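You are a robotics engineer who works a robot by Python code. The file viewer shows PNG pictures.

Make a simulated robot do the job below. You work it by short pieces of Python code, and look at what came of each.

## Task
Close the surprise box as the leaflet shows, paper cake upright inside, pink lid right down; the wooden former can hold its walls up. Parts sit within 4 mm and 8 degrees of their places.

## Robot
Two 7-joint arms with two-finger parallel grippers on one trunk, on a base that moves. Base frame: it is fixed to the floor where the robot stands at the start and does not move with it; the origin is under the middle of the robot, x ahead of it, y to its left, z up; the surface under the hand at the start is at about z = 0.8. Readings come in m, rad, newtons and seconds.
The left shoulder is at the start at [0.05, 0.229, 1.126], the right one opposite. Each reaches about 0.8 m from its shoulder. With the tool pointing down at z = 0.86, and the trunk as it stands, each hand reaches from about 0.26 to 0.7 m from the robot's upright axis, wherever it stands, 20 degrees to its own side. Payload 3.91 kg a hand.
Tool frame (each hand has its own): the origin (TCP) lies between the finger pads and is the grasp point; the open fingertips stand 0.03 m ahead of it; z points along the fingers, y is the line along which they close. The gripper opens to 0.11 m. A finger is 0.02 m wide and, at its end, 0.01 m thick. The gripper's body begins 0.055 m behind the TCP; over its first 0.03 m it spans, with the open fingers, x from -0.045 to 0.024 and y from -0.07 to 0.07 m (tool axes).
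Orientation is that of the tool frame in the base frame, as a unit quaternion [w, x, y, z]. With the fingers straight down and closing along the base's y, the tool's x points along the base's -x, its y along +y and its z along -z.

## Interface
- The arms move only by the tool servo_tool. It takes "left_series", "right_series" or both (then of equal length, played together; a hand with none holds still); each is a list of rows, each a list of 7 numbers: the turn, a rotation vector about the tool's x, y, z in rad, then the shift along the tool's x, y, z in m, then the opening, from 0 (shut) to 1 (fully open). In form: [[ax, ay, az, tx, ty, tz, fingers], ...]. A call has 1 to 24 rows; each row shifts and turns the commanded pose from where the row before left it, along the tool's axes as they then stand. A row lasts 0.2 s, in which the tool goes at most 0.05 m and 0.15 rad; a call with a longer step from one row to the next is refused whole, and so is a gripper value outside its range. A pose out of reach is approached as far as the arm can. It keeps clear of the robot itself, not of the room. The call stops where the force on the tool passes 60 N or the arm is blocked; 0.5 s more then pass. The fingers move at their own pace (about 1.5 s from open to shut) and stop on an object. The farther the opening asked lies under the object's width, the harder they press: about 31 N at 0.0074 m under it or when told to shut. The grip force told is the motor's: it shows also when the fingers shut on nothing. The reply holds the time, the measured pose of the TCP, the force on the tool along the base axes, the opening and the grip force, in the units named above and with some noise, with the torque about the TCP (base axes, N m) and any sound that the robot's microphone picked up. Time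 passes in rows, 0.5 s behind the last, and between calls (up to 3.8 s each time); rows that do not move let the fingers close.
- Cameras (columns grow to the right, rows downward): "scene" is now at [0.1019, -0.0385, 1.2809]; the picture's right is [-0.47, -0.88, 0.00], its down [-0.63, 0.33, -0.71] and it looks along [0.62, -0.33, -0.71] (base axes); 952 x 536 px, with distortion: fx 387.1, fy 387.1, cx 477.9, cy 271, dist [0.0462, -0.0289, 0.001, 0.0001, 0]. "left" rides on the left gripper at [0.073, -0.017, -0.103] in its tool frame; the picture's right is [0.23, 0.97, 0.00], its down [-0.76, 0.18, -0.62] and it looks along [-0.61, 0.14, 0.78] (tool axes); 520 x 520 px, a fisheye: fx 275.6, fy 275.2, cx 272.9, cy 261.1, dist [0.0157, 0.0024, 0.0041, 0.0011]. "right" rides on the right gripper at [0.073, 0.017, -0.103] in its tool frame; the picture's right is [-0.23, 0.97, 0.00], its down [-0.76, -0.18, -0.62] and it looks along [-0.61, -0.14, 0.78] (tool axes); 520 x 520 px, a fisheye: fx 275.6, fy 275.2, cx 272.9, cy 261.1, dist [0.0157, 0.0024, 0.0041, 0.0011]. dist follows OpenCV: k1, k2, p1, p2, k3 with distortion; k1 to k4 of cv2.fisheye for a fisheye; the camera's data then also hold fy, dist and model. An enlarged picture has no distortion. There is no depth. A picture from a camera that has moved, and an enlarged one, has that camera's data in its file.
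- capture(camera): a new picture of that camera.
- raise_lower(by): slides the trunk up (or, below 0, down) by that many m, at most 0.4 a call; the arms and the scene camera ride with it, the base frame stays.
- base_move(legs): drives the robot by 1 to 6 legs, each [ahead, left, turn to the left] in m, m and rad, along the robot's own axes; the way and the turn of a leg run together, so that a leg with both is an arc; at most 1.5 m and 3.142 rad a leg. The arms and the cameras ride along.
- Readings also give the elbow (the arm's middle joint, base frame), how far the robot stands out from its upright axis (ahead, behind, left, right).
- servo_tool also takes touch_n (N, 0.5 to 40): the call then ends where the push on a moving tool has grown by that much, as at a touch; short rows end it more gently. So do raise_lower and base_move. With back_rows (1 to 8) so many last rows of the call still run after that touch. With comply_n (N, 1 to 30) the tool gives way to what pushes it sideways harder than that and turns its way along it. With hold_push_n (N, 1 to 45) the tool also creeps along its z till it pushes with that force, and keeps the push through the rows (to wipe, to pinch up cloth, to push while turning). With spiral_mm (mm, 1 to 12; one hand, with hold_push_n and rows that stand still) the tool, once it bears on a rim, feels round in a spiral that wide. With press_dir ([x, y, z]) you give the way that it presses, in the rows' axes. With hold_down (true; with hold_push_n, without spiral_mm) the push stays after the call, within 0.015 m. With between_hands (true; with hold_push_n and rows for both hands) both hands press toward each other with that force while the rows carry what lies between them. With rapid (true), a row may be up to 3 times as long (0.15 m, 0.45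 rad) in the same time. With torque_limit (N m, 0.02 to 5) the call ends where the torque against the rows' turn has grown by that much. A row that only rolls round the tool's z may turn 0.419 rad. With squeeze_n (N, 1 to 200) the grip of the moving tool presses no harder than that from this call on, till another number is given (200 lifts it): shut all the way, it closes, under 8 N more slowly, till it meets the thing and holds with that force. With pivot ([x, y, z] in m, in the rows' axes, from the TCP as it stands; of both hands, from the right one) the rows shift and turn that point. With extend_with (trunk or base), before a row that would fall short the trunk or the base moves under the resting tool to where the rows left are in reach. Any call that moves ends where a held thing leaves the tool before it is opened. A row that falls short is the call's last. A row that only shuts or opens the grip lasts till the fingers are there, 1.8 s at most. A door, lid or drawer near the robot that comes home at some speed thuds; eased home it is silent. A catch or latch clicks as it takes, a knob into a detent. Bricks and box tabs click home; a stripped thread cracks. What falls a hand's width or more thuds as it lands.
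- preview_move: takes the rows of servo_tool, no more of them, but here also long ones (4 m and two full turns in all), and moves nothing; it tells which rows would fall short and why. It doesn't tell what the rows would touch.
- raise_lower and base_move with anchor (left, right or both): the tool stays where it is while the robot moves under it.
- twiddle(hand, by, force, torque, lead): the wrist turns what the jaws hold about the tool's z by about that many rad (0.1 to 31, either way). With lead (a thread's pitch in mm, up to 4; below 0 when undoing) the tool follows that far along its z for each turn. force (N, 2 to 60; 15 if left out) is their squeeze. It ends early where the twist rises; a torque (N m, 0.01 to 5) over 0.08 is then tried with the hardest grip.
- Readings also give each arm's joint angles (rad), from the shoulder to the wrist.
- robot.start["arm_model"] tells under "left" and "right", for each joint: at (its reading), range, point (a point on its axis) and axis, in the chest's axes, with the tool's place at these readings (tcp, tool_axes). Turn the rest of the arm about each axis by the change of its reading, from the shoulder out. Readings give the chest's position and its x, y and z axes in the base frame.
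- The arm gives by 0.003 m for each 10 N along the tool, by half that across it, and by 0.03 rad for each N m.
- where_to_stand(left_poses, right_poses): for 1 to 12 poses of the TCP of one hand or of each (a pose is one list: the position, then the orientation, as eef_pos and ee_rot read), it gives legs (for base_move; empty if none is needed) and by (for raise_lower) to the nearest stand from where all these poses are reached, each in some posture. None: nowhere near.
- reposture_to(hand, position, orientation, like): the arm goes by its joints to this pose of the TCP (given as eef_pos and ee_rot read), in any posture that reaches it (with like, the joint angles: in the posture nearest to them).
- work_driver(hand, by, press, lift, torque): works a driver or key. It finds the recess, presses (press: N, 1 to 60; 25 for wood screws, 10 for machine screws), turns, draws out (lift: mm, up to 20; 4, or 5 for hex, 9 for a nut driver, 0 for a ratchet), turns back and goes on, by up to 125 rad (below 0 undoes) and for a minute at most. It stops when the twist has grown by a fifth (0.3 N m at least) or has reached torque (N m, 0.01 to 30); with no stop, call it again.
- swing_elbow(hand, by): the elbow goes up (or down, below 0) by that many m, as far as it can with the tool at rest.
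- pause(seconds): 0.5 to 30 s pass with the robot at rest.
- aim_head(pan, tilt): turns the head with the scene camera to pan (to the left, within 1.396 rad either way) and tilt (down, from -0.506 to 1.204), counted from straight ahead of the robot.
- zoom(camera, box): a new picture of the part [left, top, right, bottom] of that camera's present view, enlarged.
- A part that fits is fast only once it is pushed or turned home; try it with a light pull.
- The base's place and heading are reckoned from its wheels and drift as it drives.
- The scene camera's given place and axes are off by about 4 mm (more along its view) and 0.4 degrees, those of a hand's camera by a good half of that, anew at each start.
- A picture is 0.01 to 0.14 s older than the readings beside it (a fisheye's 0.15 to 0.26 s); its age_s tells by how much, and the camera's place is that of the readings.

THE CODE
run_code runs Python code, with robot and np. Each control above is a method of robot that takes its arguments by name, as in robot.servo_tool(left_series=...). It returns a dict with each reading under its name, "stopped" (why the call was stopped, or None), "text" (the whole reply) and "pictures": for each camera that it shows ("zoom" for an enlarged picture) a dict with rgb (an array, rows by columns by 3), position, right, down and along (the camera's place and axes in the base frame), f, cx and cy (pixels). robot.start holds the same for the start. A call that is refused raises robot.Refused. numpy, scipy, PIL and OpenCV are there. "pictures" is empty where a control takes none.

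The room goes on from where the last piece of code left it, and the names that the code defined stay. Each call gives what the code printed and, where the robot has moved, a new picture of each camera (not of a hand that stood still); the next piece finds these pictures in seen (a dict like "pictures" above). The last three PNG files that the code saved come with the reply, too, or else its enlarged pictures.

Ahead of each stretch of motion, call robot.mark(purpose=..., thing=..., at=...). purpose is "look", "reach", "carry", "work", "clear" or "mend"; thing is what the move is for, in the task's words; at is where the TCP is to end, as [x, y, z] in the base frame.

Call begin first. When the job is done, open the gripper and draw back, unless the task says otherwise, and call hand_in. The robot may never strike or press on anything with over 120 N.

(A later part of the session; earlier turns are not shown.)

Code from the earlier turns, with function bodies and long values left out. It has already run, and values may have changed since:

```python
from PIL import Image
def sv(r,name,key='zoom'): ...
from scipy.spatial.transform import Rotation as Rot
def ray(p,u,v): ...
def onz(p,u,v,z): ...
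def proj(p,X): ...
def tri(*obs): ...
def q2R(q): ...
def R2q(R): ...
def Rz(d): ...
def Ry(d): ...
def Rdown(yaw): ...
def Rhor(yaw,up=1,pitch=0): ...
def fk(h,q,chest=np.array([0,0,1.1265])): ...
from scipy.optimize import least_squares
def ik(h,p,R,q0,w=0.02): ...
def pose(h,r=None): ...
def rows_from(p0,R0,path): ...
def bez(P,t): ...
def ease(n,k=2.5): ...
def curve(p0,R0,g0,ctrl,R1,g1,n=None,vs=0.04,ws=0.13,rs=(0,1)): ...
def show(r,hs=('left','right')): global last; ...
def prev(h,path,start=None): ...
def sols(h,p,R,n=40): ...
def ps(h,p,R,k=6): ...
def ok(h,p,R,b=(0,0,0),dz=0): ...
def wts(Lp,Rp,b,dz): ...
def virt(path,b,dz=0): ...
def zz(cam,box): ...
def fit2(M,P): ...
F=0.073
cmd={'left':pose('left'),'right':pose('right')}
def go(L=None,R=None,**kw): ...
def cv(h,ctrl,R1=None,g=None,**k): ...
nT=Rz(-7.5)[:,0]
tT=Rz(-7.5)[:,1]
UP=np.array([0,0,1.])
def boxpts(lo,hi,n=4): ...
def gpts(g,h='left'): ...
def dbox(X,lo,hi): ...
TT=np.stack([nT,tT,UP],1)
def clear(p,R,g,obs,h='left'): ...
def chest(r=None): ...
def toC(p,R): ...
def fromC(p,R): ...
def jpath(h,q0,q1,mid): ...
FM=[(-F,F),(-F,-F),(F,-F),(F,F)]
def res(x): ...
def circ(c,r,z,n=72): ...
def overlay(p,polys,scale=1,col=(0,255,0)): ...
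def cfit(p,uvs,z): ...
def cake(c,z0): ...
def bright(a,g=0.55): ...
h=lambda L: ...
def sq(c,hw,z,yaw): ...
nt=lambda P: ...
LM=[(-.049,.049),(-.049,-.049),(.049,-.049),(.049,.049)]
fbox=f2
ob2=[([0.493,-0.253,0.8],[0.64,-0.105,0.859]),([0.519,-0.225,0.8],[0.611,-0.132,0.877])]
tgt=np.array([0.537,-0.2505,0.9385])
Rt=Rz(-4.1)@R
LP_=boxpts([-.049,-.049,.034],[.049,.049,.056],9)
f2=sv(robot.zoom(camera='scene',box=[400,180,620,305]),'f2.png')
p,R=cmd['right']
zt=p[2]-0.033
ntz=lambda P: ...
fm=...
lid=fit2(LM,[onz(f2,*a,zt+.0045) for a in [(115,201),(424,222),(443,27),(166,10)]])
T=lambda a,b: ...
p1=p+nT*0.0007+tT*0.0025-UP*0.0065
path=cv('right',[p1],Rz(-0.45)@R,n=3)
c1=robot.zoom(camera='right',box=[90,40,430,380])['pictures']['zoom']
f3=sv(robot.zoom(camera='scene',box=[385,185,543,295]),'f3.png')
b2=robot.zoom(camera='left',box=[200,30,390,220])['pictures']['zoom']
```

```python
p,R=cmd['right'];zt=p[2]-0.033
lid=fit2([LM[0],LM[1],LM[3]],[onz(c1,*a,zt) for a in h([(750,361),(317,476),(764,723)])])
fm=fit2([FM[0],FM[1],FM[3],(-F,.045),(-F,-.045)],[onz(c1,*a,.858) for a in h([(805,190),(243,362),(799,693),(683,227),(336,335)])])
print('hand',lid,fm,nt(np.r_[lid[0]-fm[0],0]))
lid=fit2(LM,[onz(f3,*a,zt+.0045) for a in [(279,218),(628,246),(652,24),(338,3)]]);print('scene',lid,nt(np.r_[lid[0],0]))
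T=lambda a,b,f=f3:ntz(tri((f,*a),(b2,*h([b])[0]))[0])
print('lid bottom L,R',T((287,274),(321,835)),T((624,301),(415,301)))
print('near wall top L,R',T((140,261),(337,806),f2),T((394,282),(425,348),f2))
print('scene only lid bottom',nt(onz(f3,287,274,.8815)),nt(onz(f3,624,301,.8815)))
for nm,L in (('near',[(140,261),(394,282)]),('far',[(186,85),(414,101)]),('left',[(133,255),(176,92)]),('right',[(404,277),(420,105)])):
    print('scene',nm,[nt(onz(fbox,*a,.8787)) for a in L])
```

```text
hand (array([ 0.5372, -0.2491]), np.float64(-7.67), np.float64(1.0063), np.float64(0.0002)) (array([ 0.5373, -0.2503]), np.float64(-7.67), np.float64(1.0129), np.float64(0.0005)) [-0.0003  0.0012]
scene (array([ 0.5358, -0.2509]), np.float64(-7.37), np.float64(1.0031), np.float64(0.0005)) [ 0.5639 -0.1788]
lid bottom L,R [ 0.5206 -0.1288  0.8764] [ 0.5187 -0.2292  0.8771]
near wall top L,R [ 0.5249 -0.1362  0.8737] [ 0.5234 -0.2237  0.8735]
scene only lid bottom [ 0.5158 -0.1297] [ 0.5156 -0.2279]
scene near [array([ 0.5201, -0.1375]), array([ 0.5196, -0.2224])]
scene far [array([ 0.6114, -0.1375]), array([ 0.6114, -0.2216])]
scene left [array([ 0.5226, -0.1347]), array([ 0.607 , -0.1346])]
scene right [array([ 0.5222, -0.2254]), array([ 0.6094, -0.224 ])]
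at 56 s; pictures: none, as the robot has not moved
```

```python
p1=p+nT*0.0005-tT*0.001-UP*0.001
path=[(p1,R,0.0)]+curve(p1,R,0,[np.r_[p1[:2],0.906]],R,0,n=9)
r=go(R=path,touch_n=4)
f3=sv(robot.zoom(camera='scene',box=[385,185,543,295]),'f3.png')
b2=robot.zoom(camera='left',box=[200,30,390,220])['pictures']['zoom']
Image.fromarray(b2['rgb']).resize((1040,1040),Image.BICUBIC).save('b2.png')
```

```text
stopped stopped in row 10 (right hand): the force on the tool changed by as much as was asked; the commanded pose now lies on the row's line, as far along as the tool got t 58.7 chest [-0.0009, -0.2561, 1.1262]
right [ 0.538  -0.2487  0.9109] z [-0.0004 -0.006  -1.    ] y [ 0.1396  0.9902 -0.006 ] F [-0.2, 0.4, 0.6] T [0.03, -0.03, -0.01] w 0.0226 18.1 q [1.539, -0.178, -1.618, 0.81, -1.567, 1.524, -2.157]
right joints allow a turn about the tool's z of : [5.061, -0.698]
stopped in row 10 (right hand) : the force on the tool changed by as much as was asked; the commanded pose now lies on the row's line, as far along as the tool got
right miss [-0.0009  0.0004  0.0049] [0. 0. 0.]
at 59 s; pictures: scene, right, f3.png, b2.png
```

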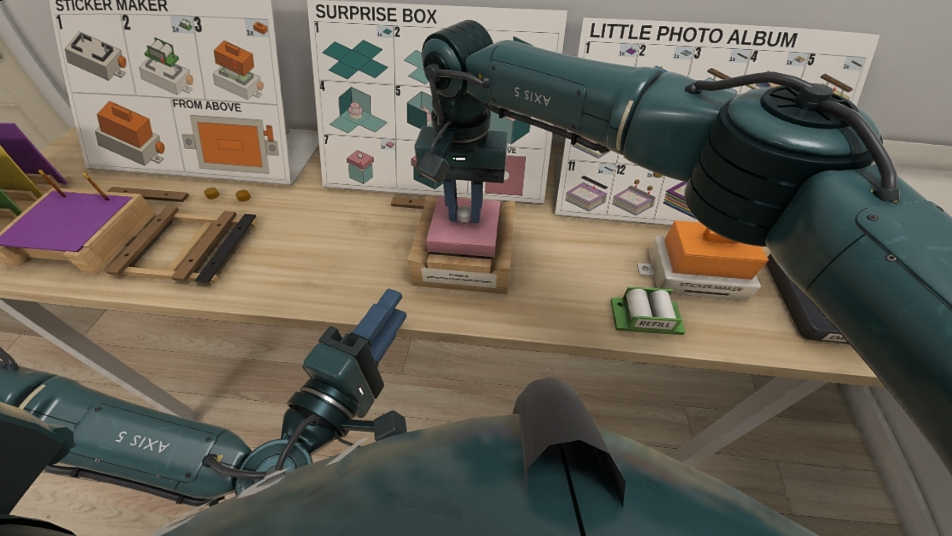

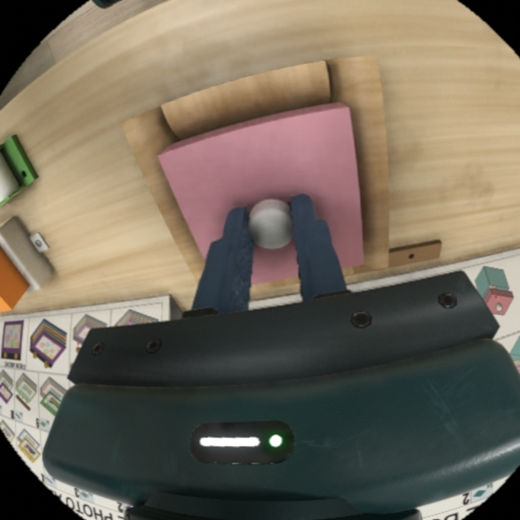

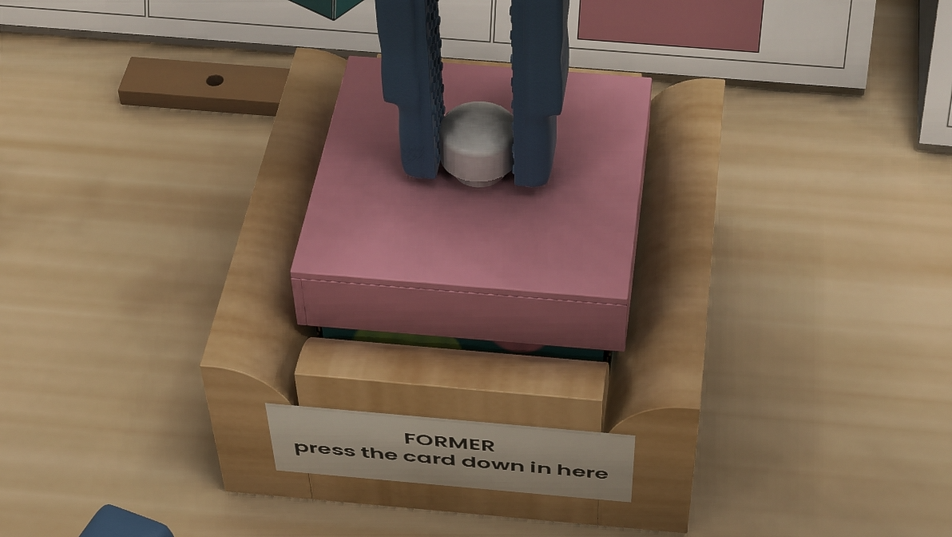

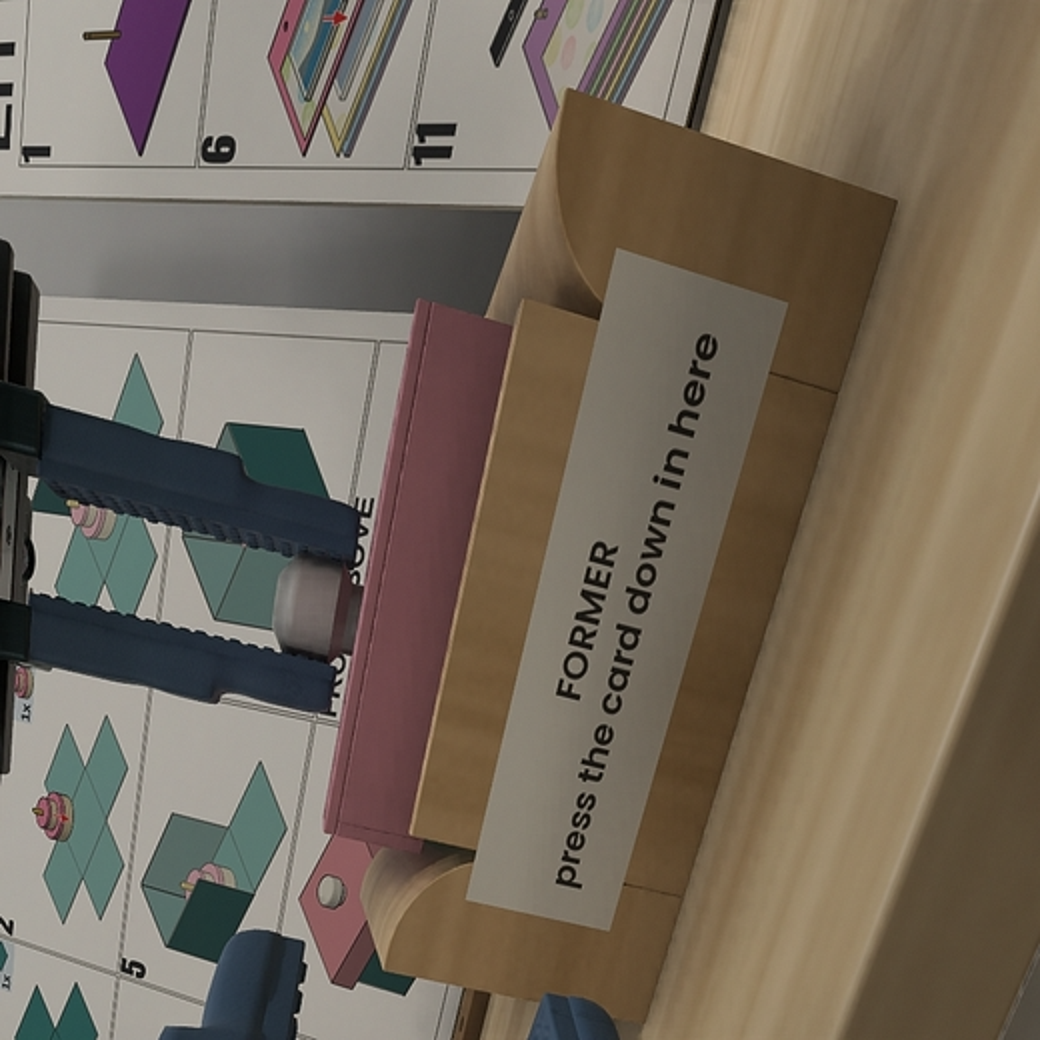

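```python
p,R=cmd['right']
robot.mark(purpose='work',thing='pink lid',at=[float(v) for v in p])
r=go(R=[(p-UP*0.0015,R,0.0)]*4,hold_push_n=10)
b2=robot.zoom(camera='left',box=[200,30,390,220])['pictures']['zoom']
Image.fromarray(b2['rgb']).resize((1040,1040),Image.BICUBIC).save('b2.png')
```

```text
stopped None t 59.7 chest [-0.0033, -0.2564, 1.1268]
right [ 0.5378 -0.2484  0.9106] z [ 0.0016 -0.0061 -1.    ] y [ 0.1396  0.9902 -0.0058] F [-0.4, -1.1, 10.6] T [-0.01, 0.05, 0.01] w 0.0226 17.7 q [1.538, -0.18, -1.618, 0.806, -1.569, 1.522, -2.159]
left_mean force : [0.2, 0.02, -0.05]
right_mean force : [-0.01, -0.74, 10.9]
right joints allow a turn about the tool's z of : [5.061, -0.698]
right miss [-0.0002  0.0003  0.0012] [-0.0001 -0.002   0.    ]
at 60 s; pictures: scene, b2.png
```

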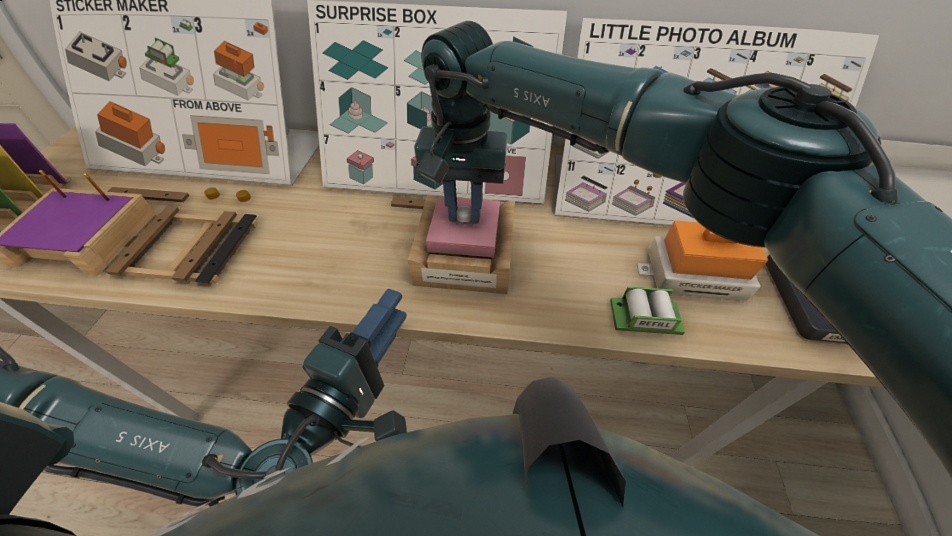

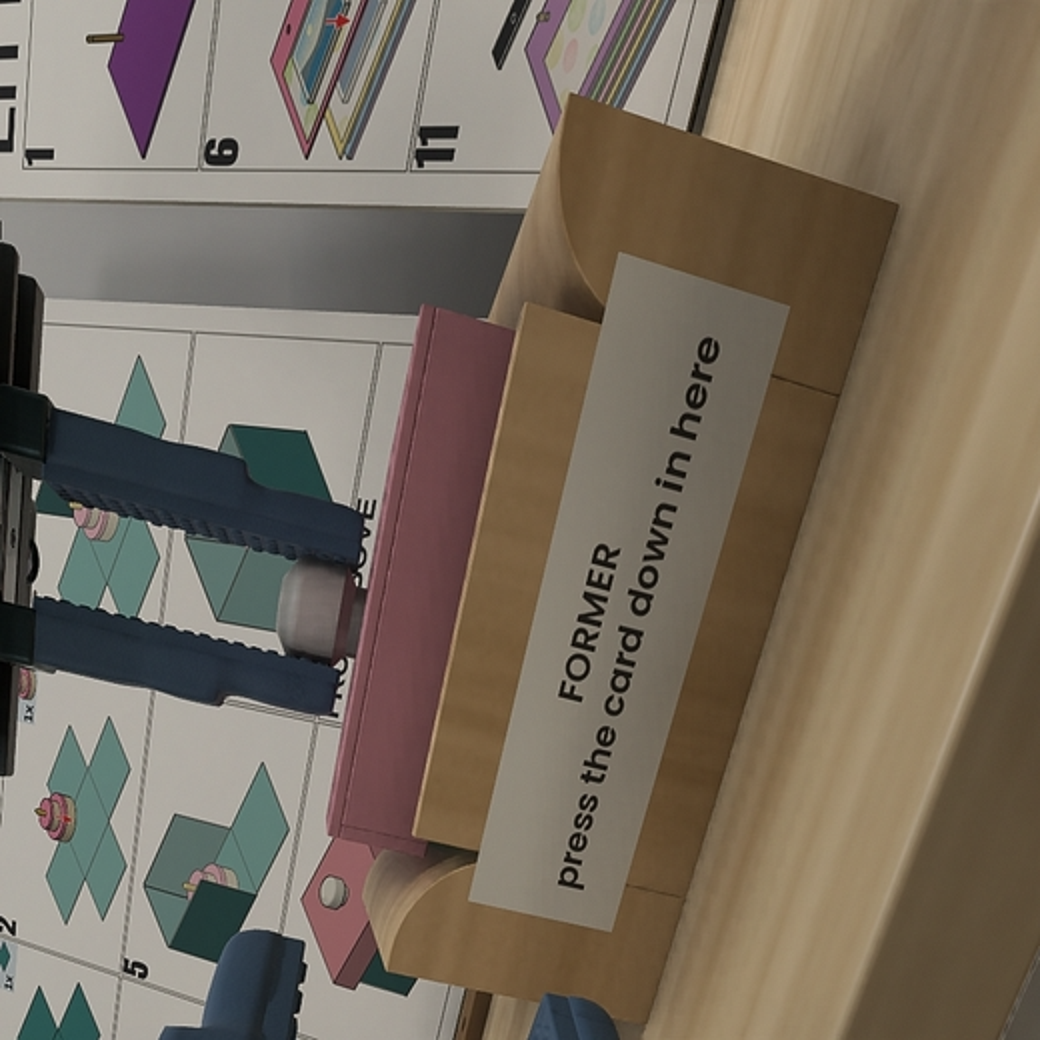

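```python
p,R=cmd['right']
pend=np.array([0.44,-0.40,1.01])
p1=p+UP*0.001
path=[(p1,R,0.45),(p1,R,0.45)]+curve(p1,R,.45,[p1+UP*0.09,pend],R,1.0,vs=0.035)
t=prev('right',path);print(t)
if t.startswith('every'):
    robot.mark(purpose='clear',thing='pink lid',at=[float(v) for v in pend])
    r=go(R=path)
    f3=sv(robot.zoom(camera='scene',box=[385,185,543,295]),'f3.png')
    b2=robot.zoom(camera='left',box=[200,30,390,220])['pictures']['zoom']
    Image.fromarray(b2['rgb']).resize((1040,1040),Image.BICUBIC).save('b2.png')
```

```text
every row is in reach
stopped None t 62.9 chest [-0.0021, -0.2556, 1.1253]
right [ 0.4386 -0.3998  1.0059] z [ 0.002  -0.0001 -1.    ] y [0.1396 0.9902 0.0001] F [-0.1, -0.2, 0.1] T [-0.04, 0.02, -0.02] w 0.1101 0.0 q [1.688, 0.471, -1.504, 1.677, -1.457, 1.676, -1.93]
right joints allow a turn about the tool's z of : [5.411, -1.047]
right miss [-0.0014  0.0002 -0.0041] [ 0.006  -0.0004  0.    ]
at 63 s; pictures: scene, right, f3.png, b2.png
```

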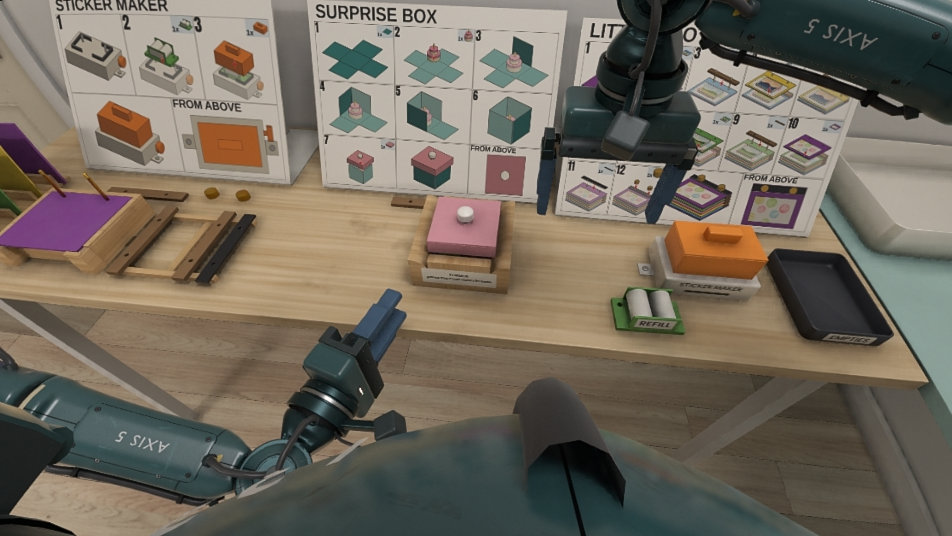

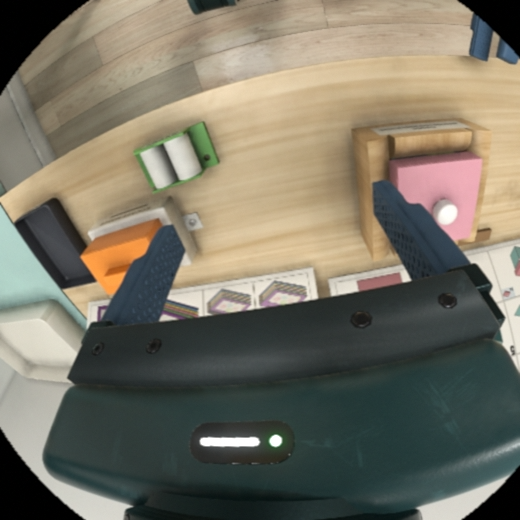

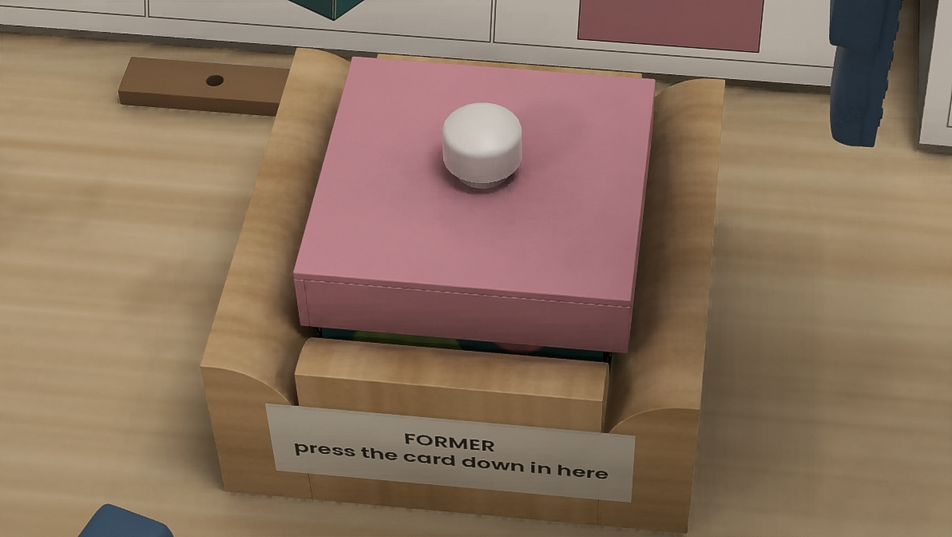

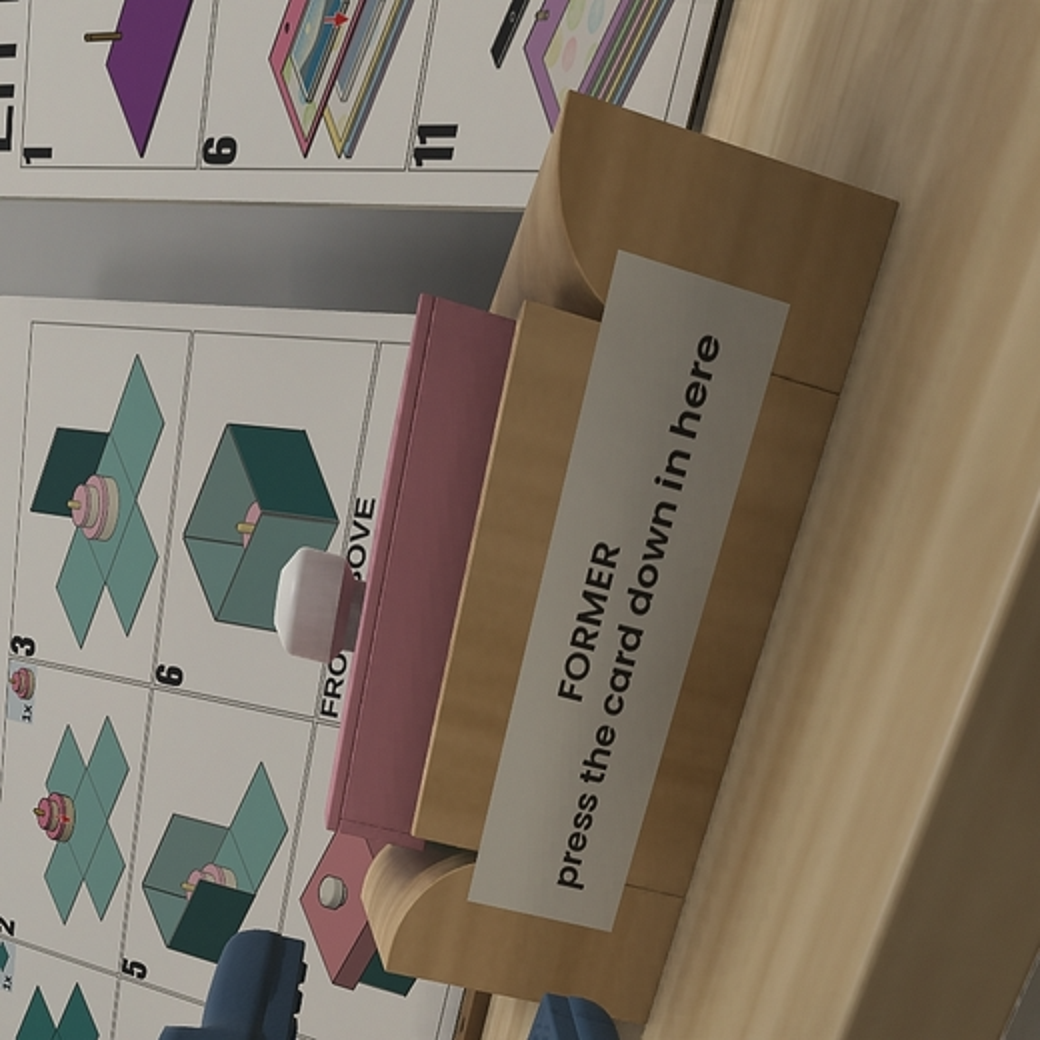

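```python
T=lambda a,b,f=f3:ntz(tri((f,*a),(b2,*h([b])[0]))[0])
print('lid top L,R',T((294,273),(327,828)),T((632,301),(421,293)),'former top',T((295,376),(412,836)),T((603,400),(525,300)))
uv=[(294,273),(632,301),(655,80),(352,57)]
print(fit2(LM,[onz(f3,*a,.881) for a in uv]),fit2(FM,[onz(f3,*a,.863) for a in [(201,366),(700,409),(725,80),(296,48)]]))
def res(x):
    X=np.c_[np.array(LM)*1.002,np.zeros(4)]@Rot.from_rotvec(x[3:]).as_matrix().T+x[:3];return (proj(f3,X)-uv).ravel()
s=least_squares(res,[.538,-.252,.88,0,0,-.13]);print(s.x[:3],np.degrees(s.x[3:]))
```

```text
lid top L,R [ 0.5217 -0.1306  0.8759] [ 0.5197 -0.231   0.8766] former top [ 0.497  -0.1338  0.8582] [ 0.4962 -0.2254  0.8586]
(array([ 0.5375, -0.2529]), np.float64(-7.62), np.float64(1.0062), np.float64(0.0003)) (array([ 0.5383, -0.2516]), np.float64(-7.66), np.float64(0.9998), np.float64(0.0005))
[ 0.5362 -0.253   0.8822] [ 0.5108 -0.0896 -7.3458]
at 63 s; pictures: none, as the robot has not moved
```

Request:
hand_in()

```text
Handed in.
```

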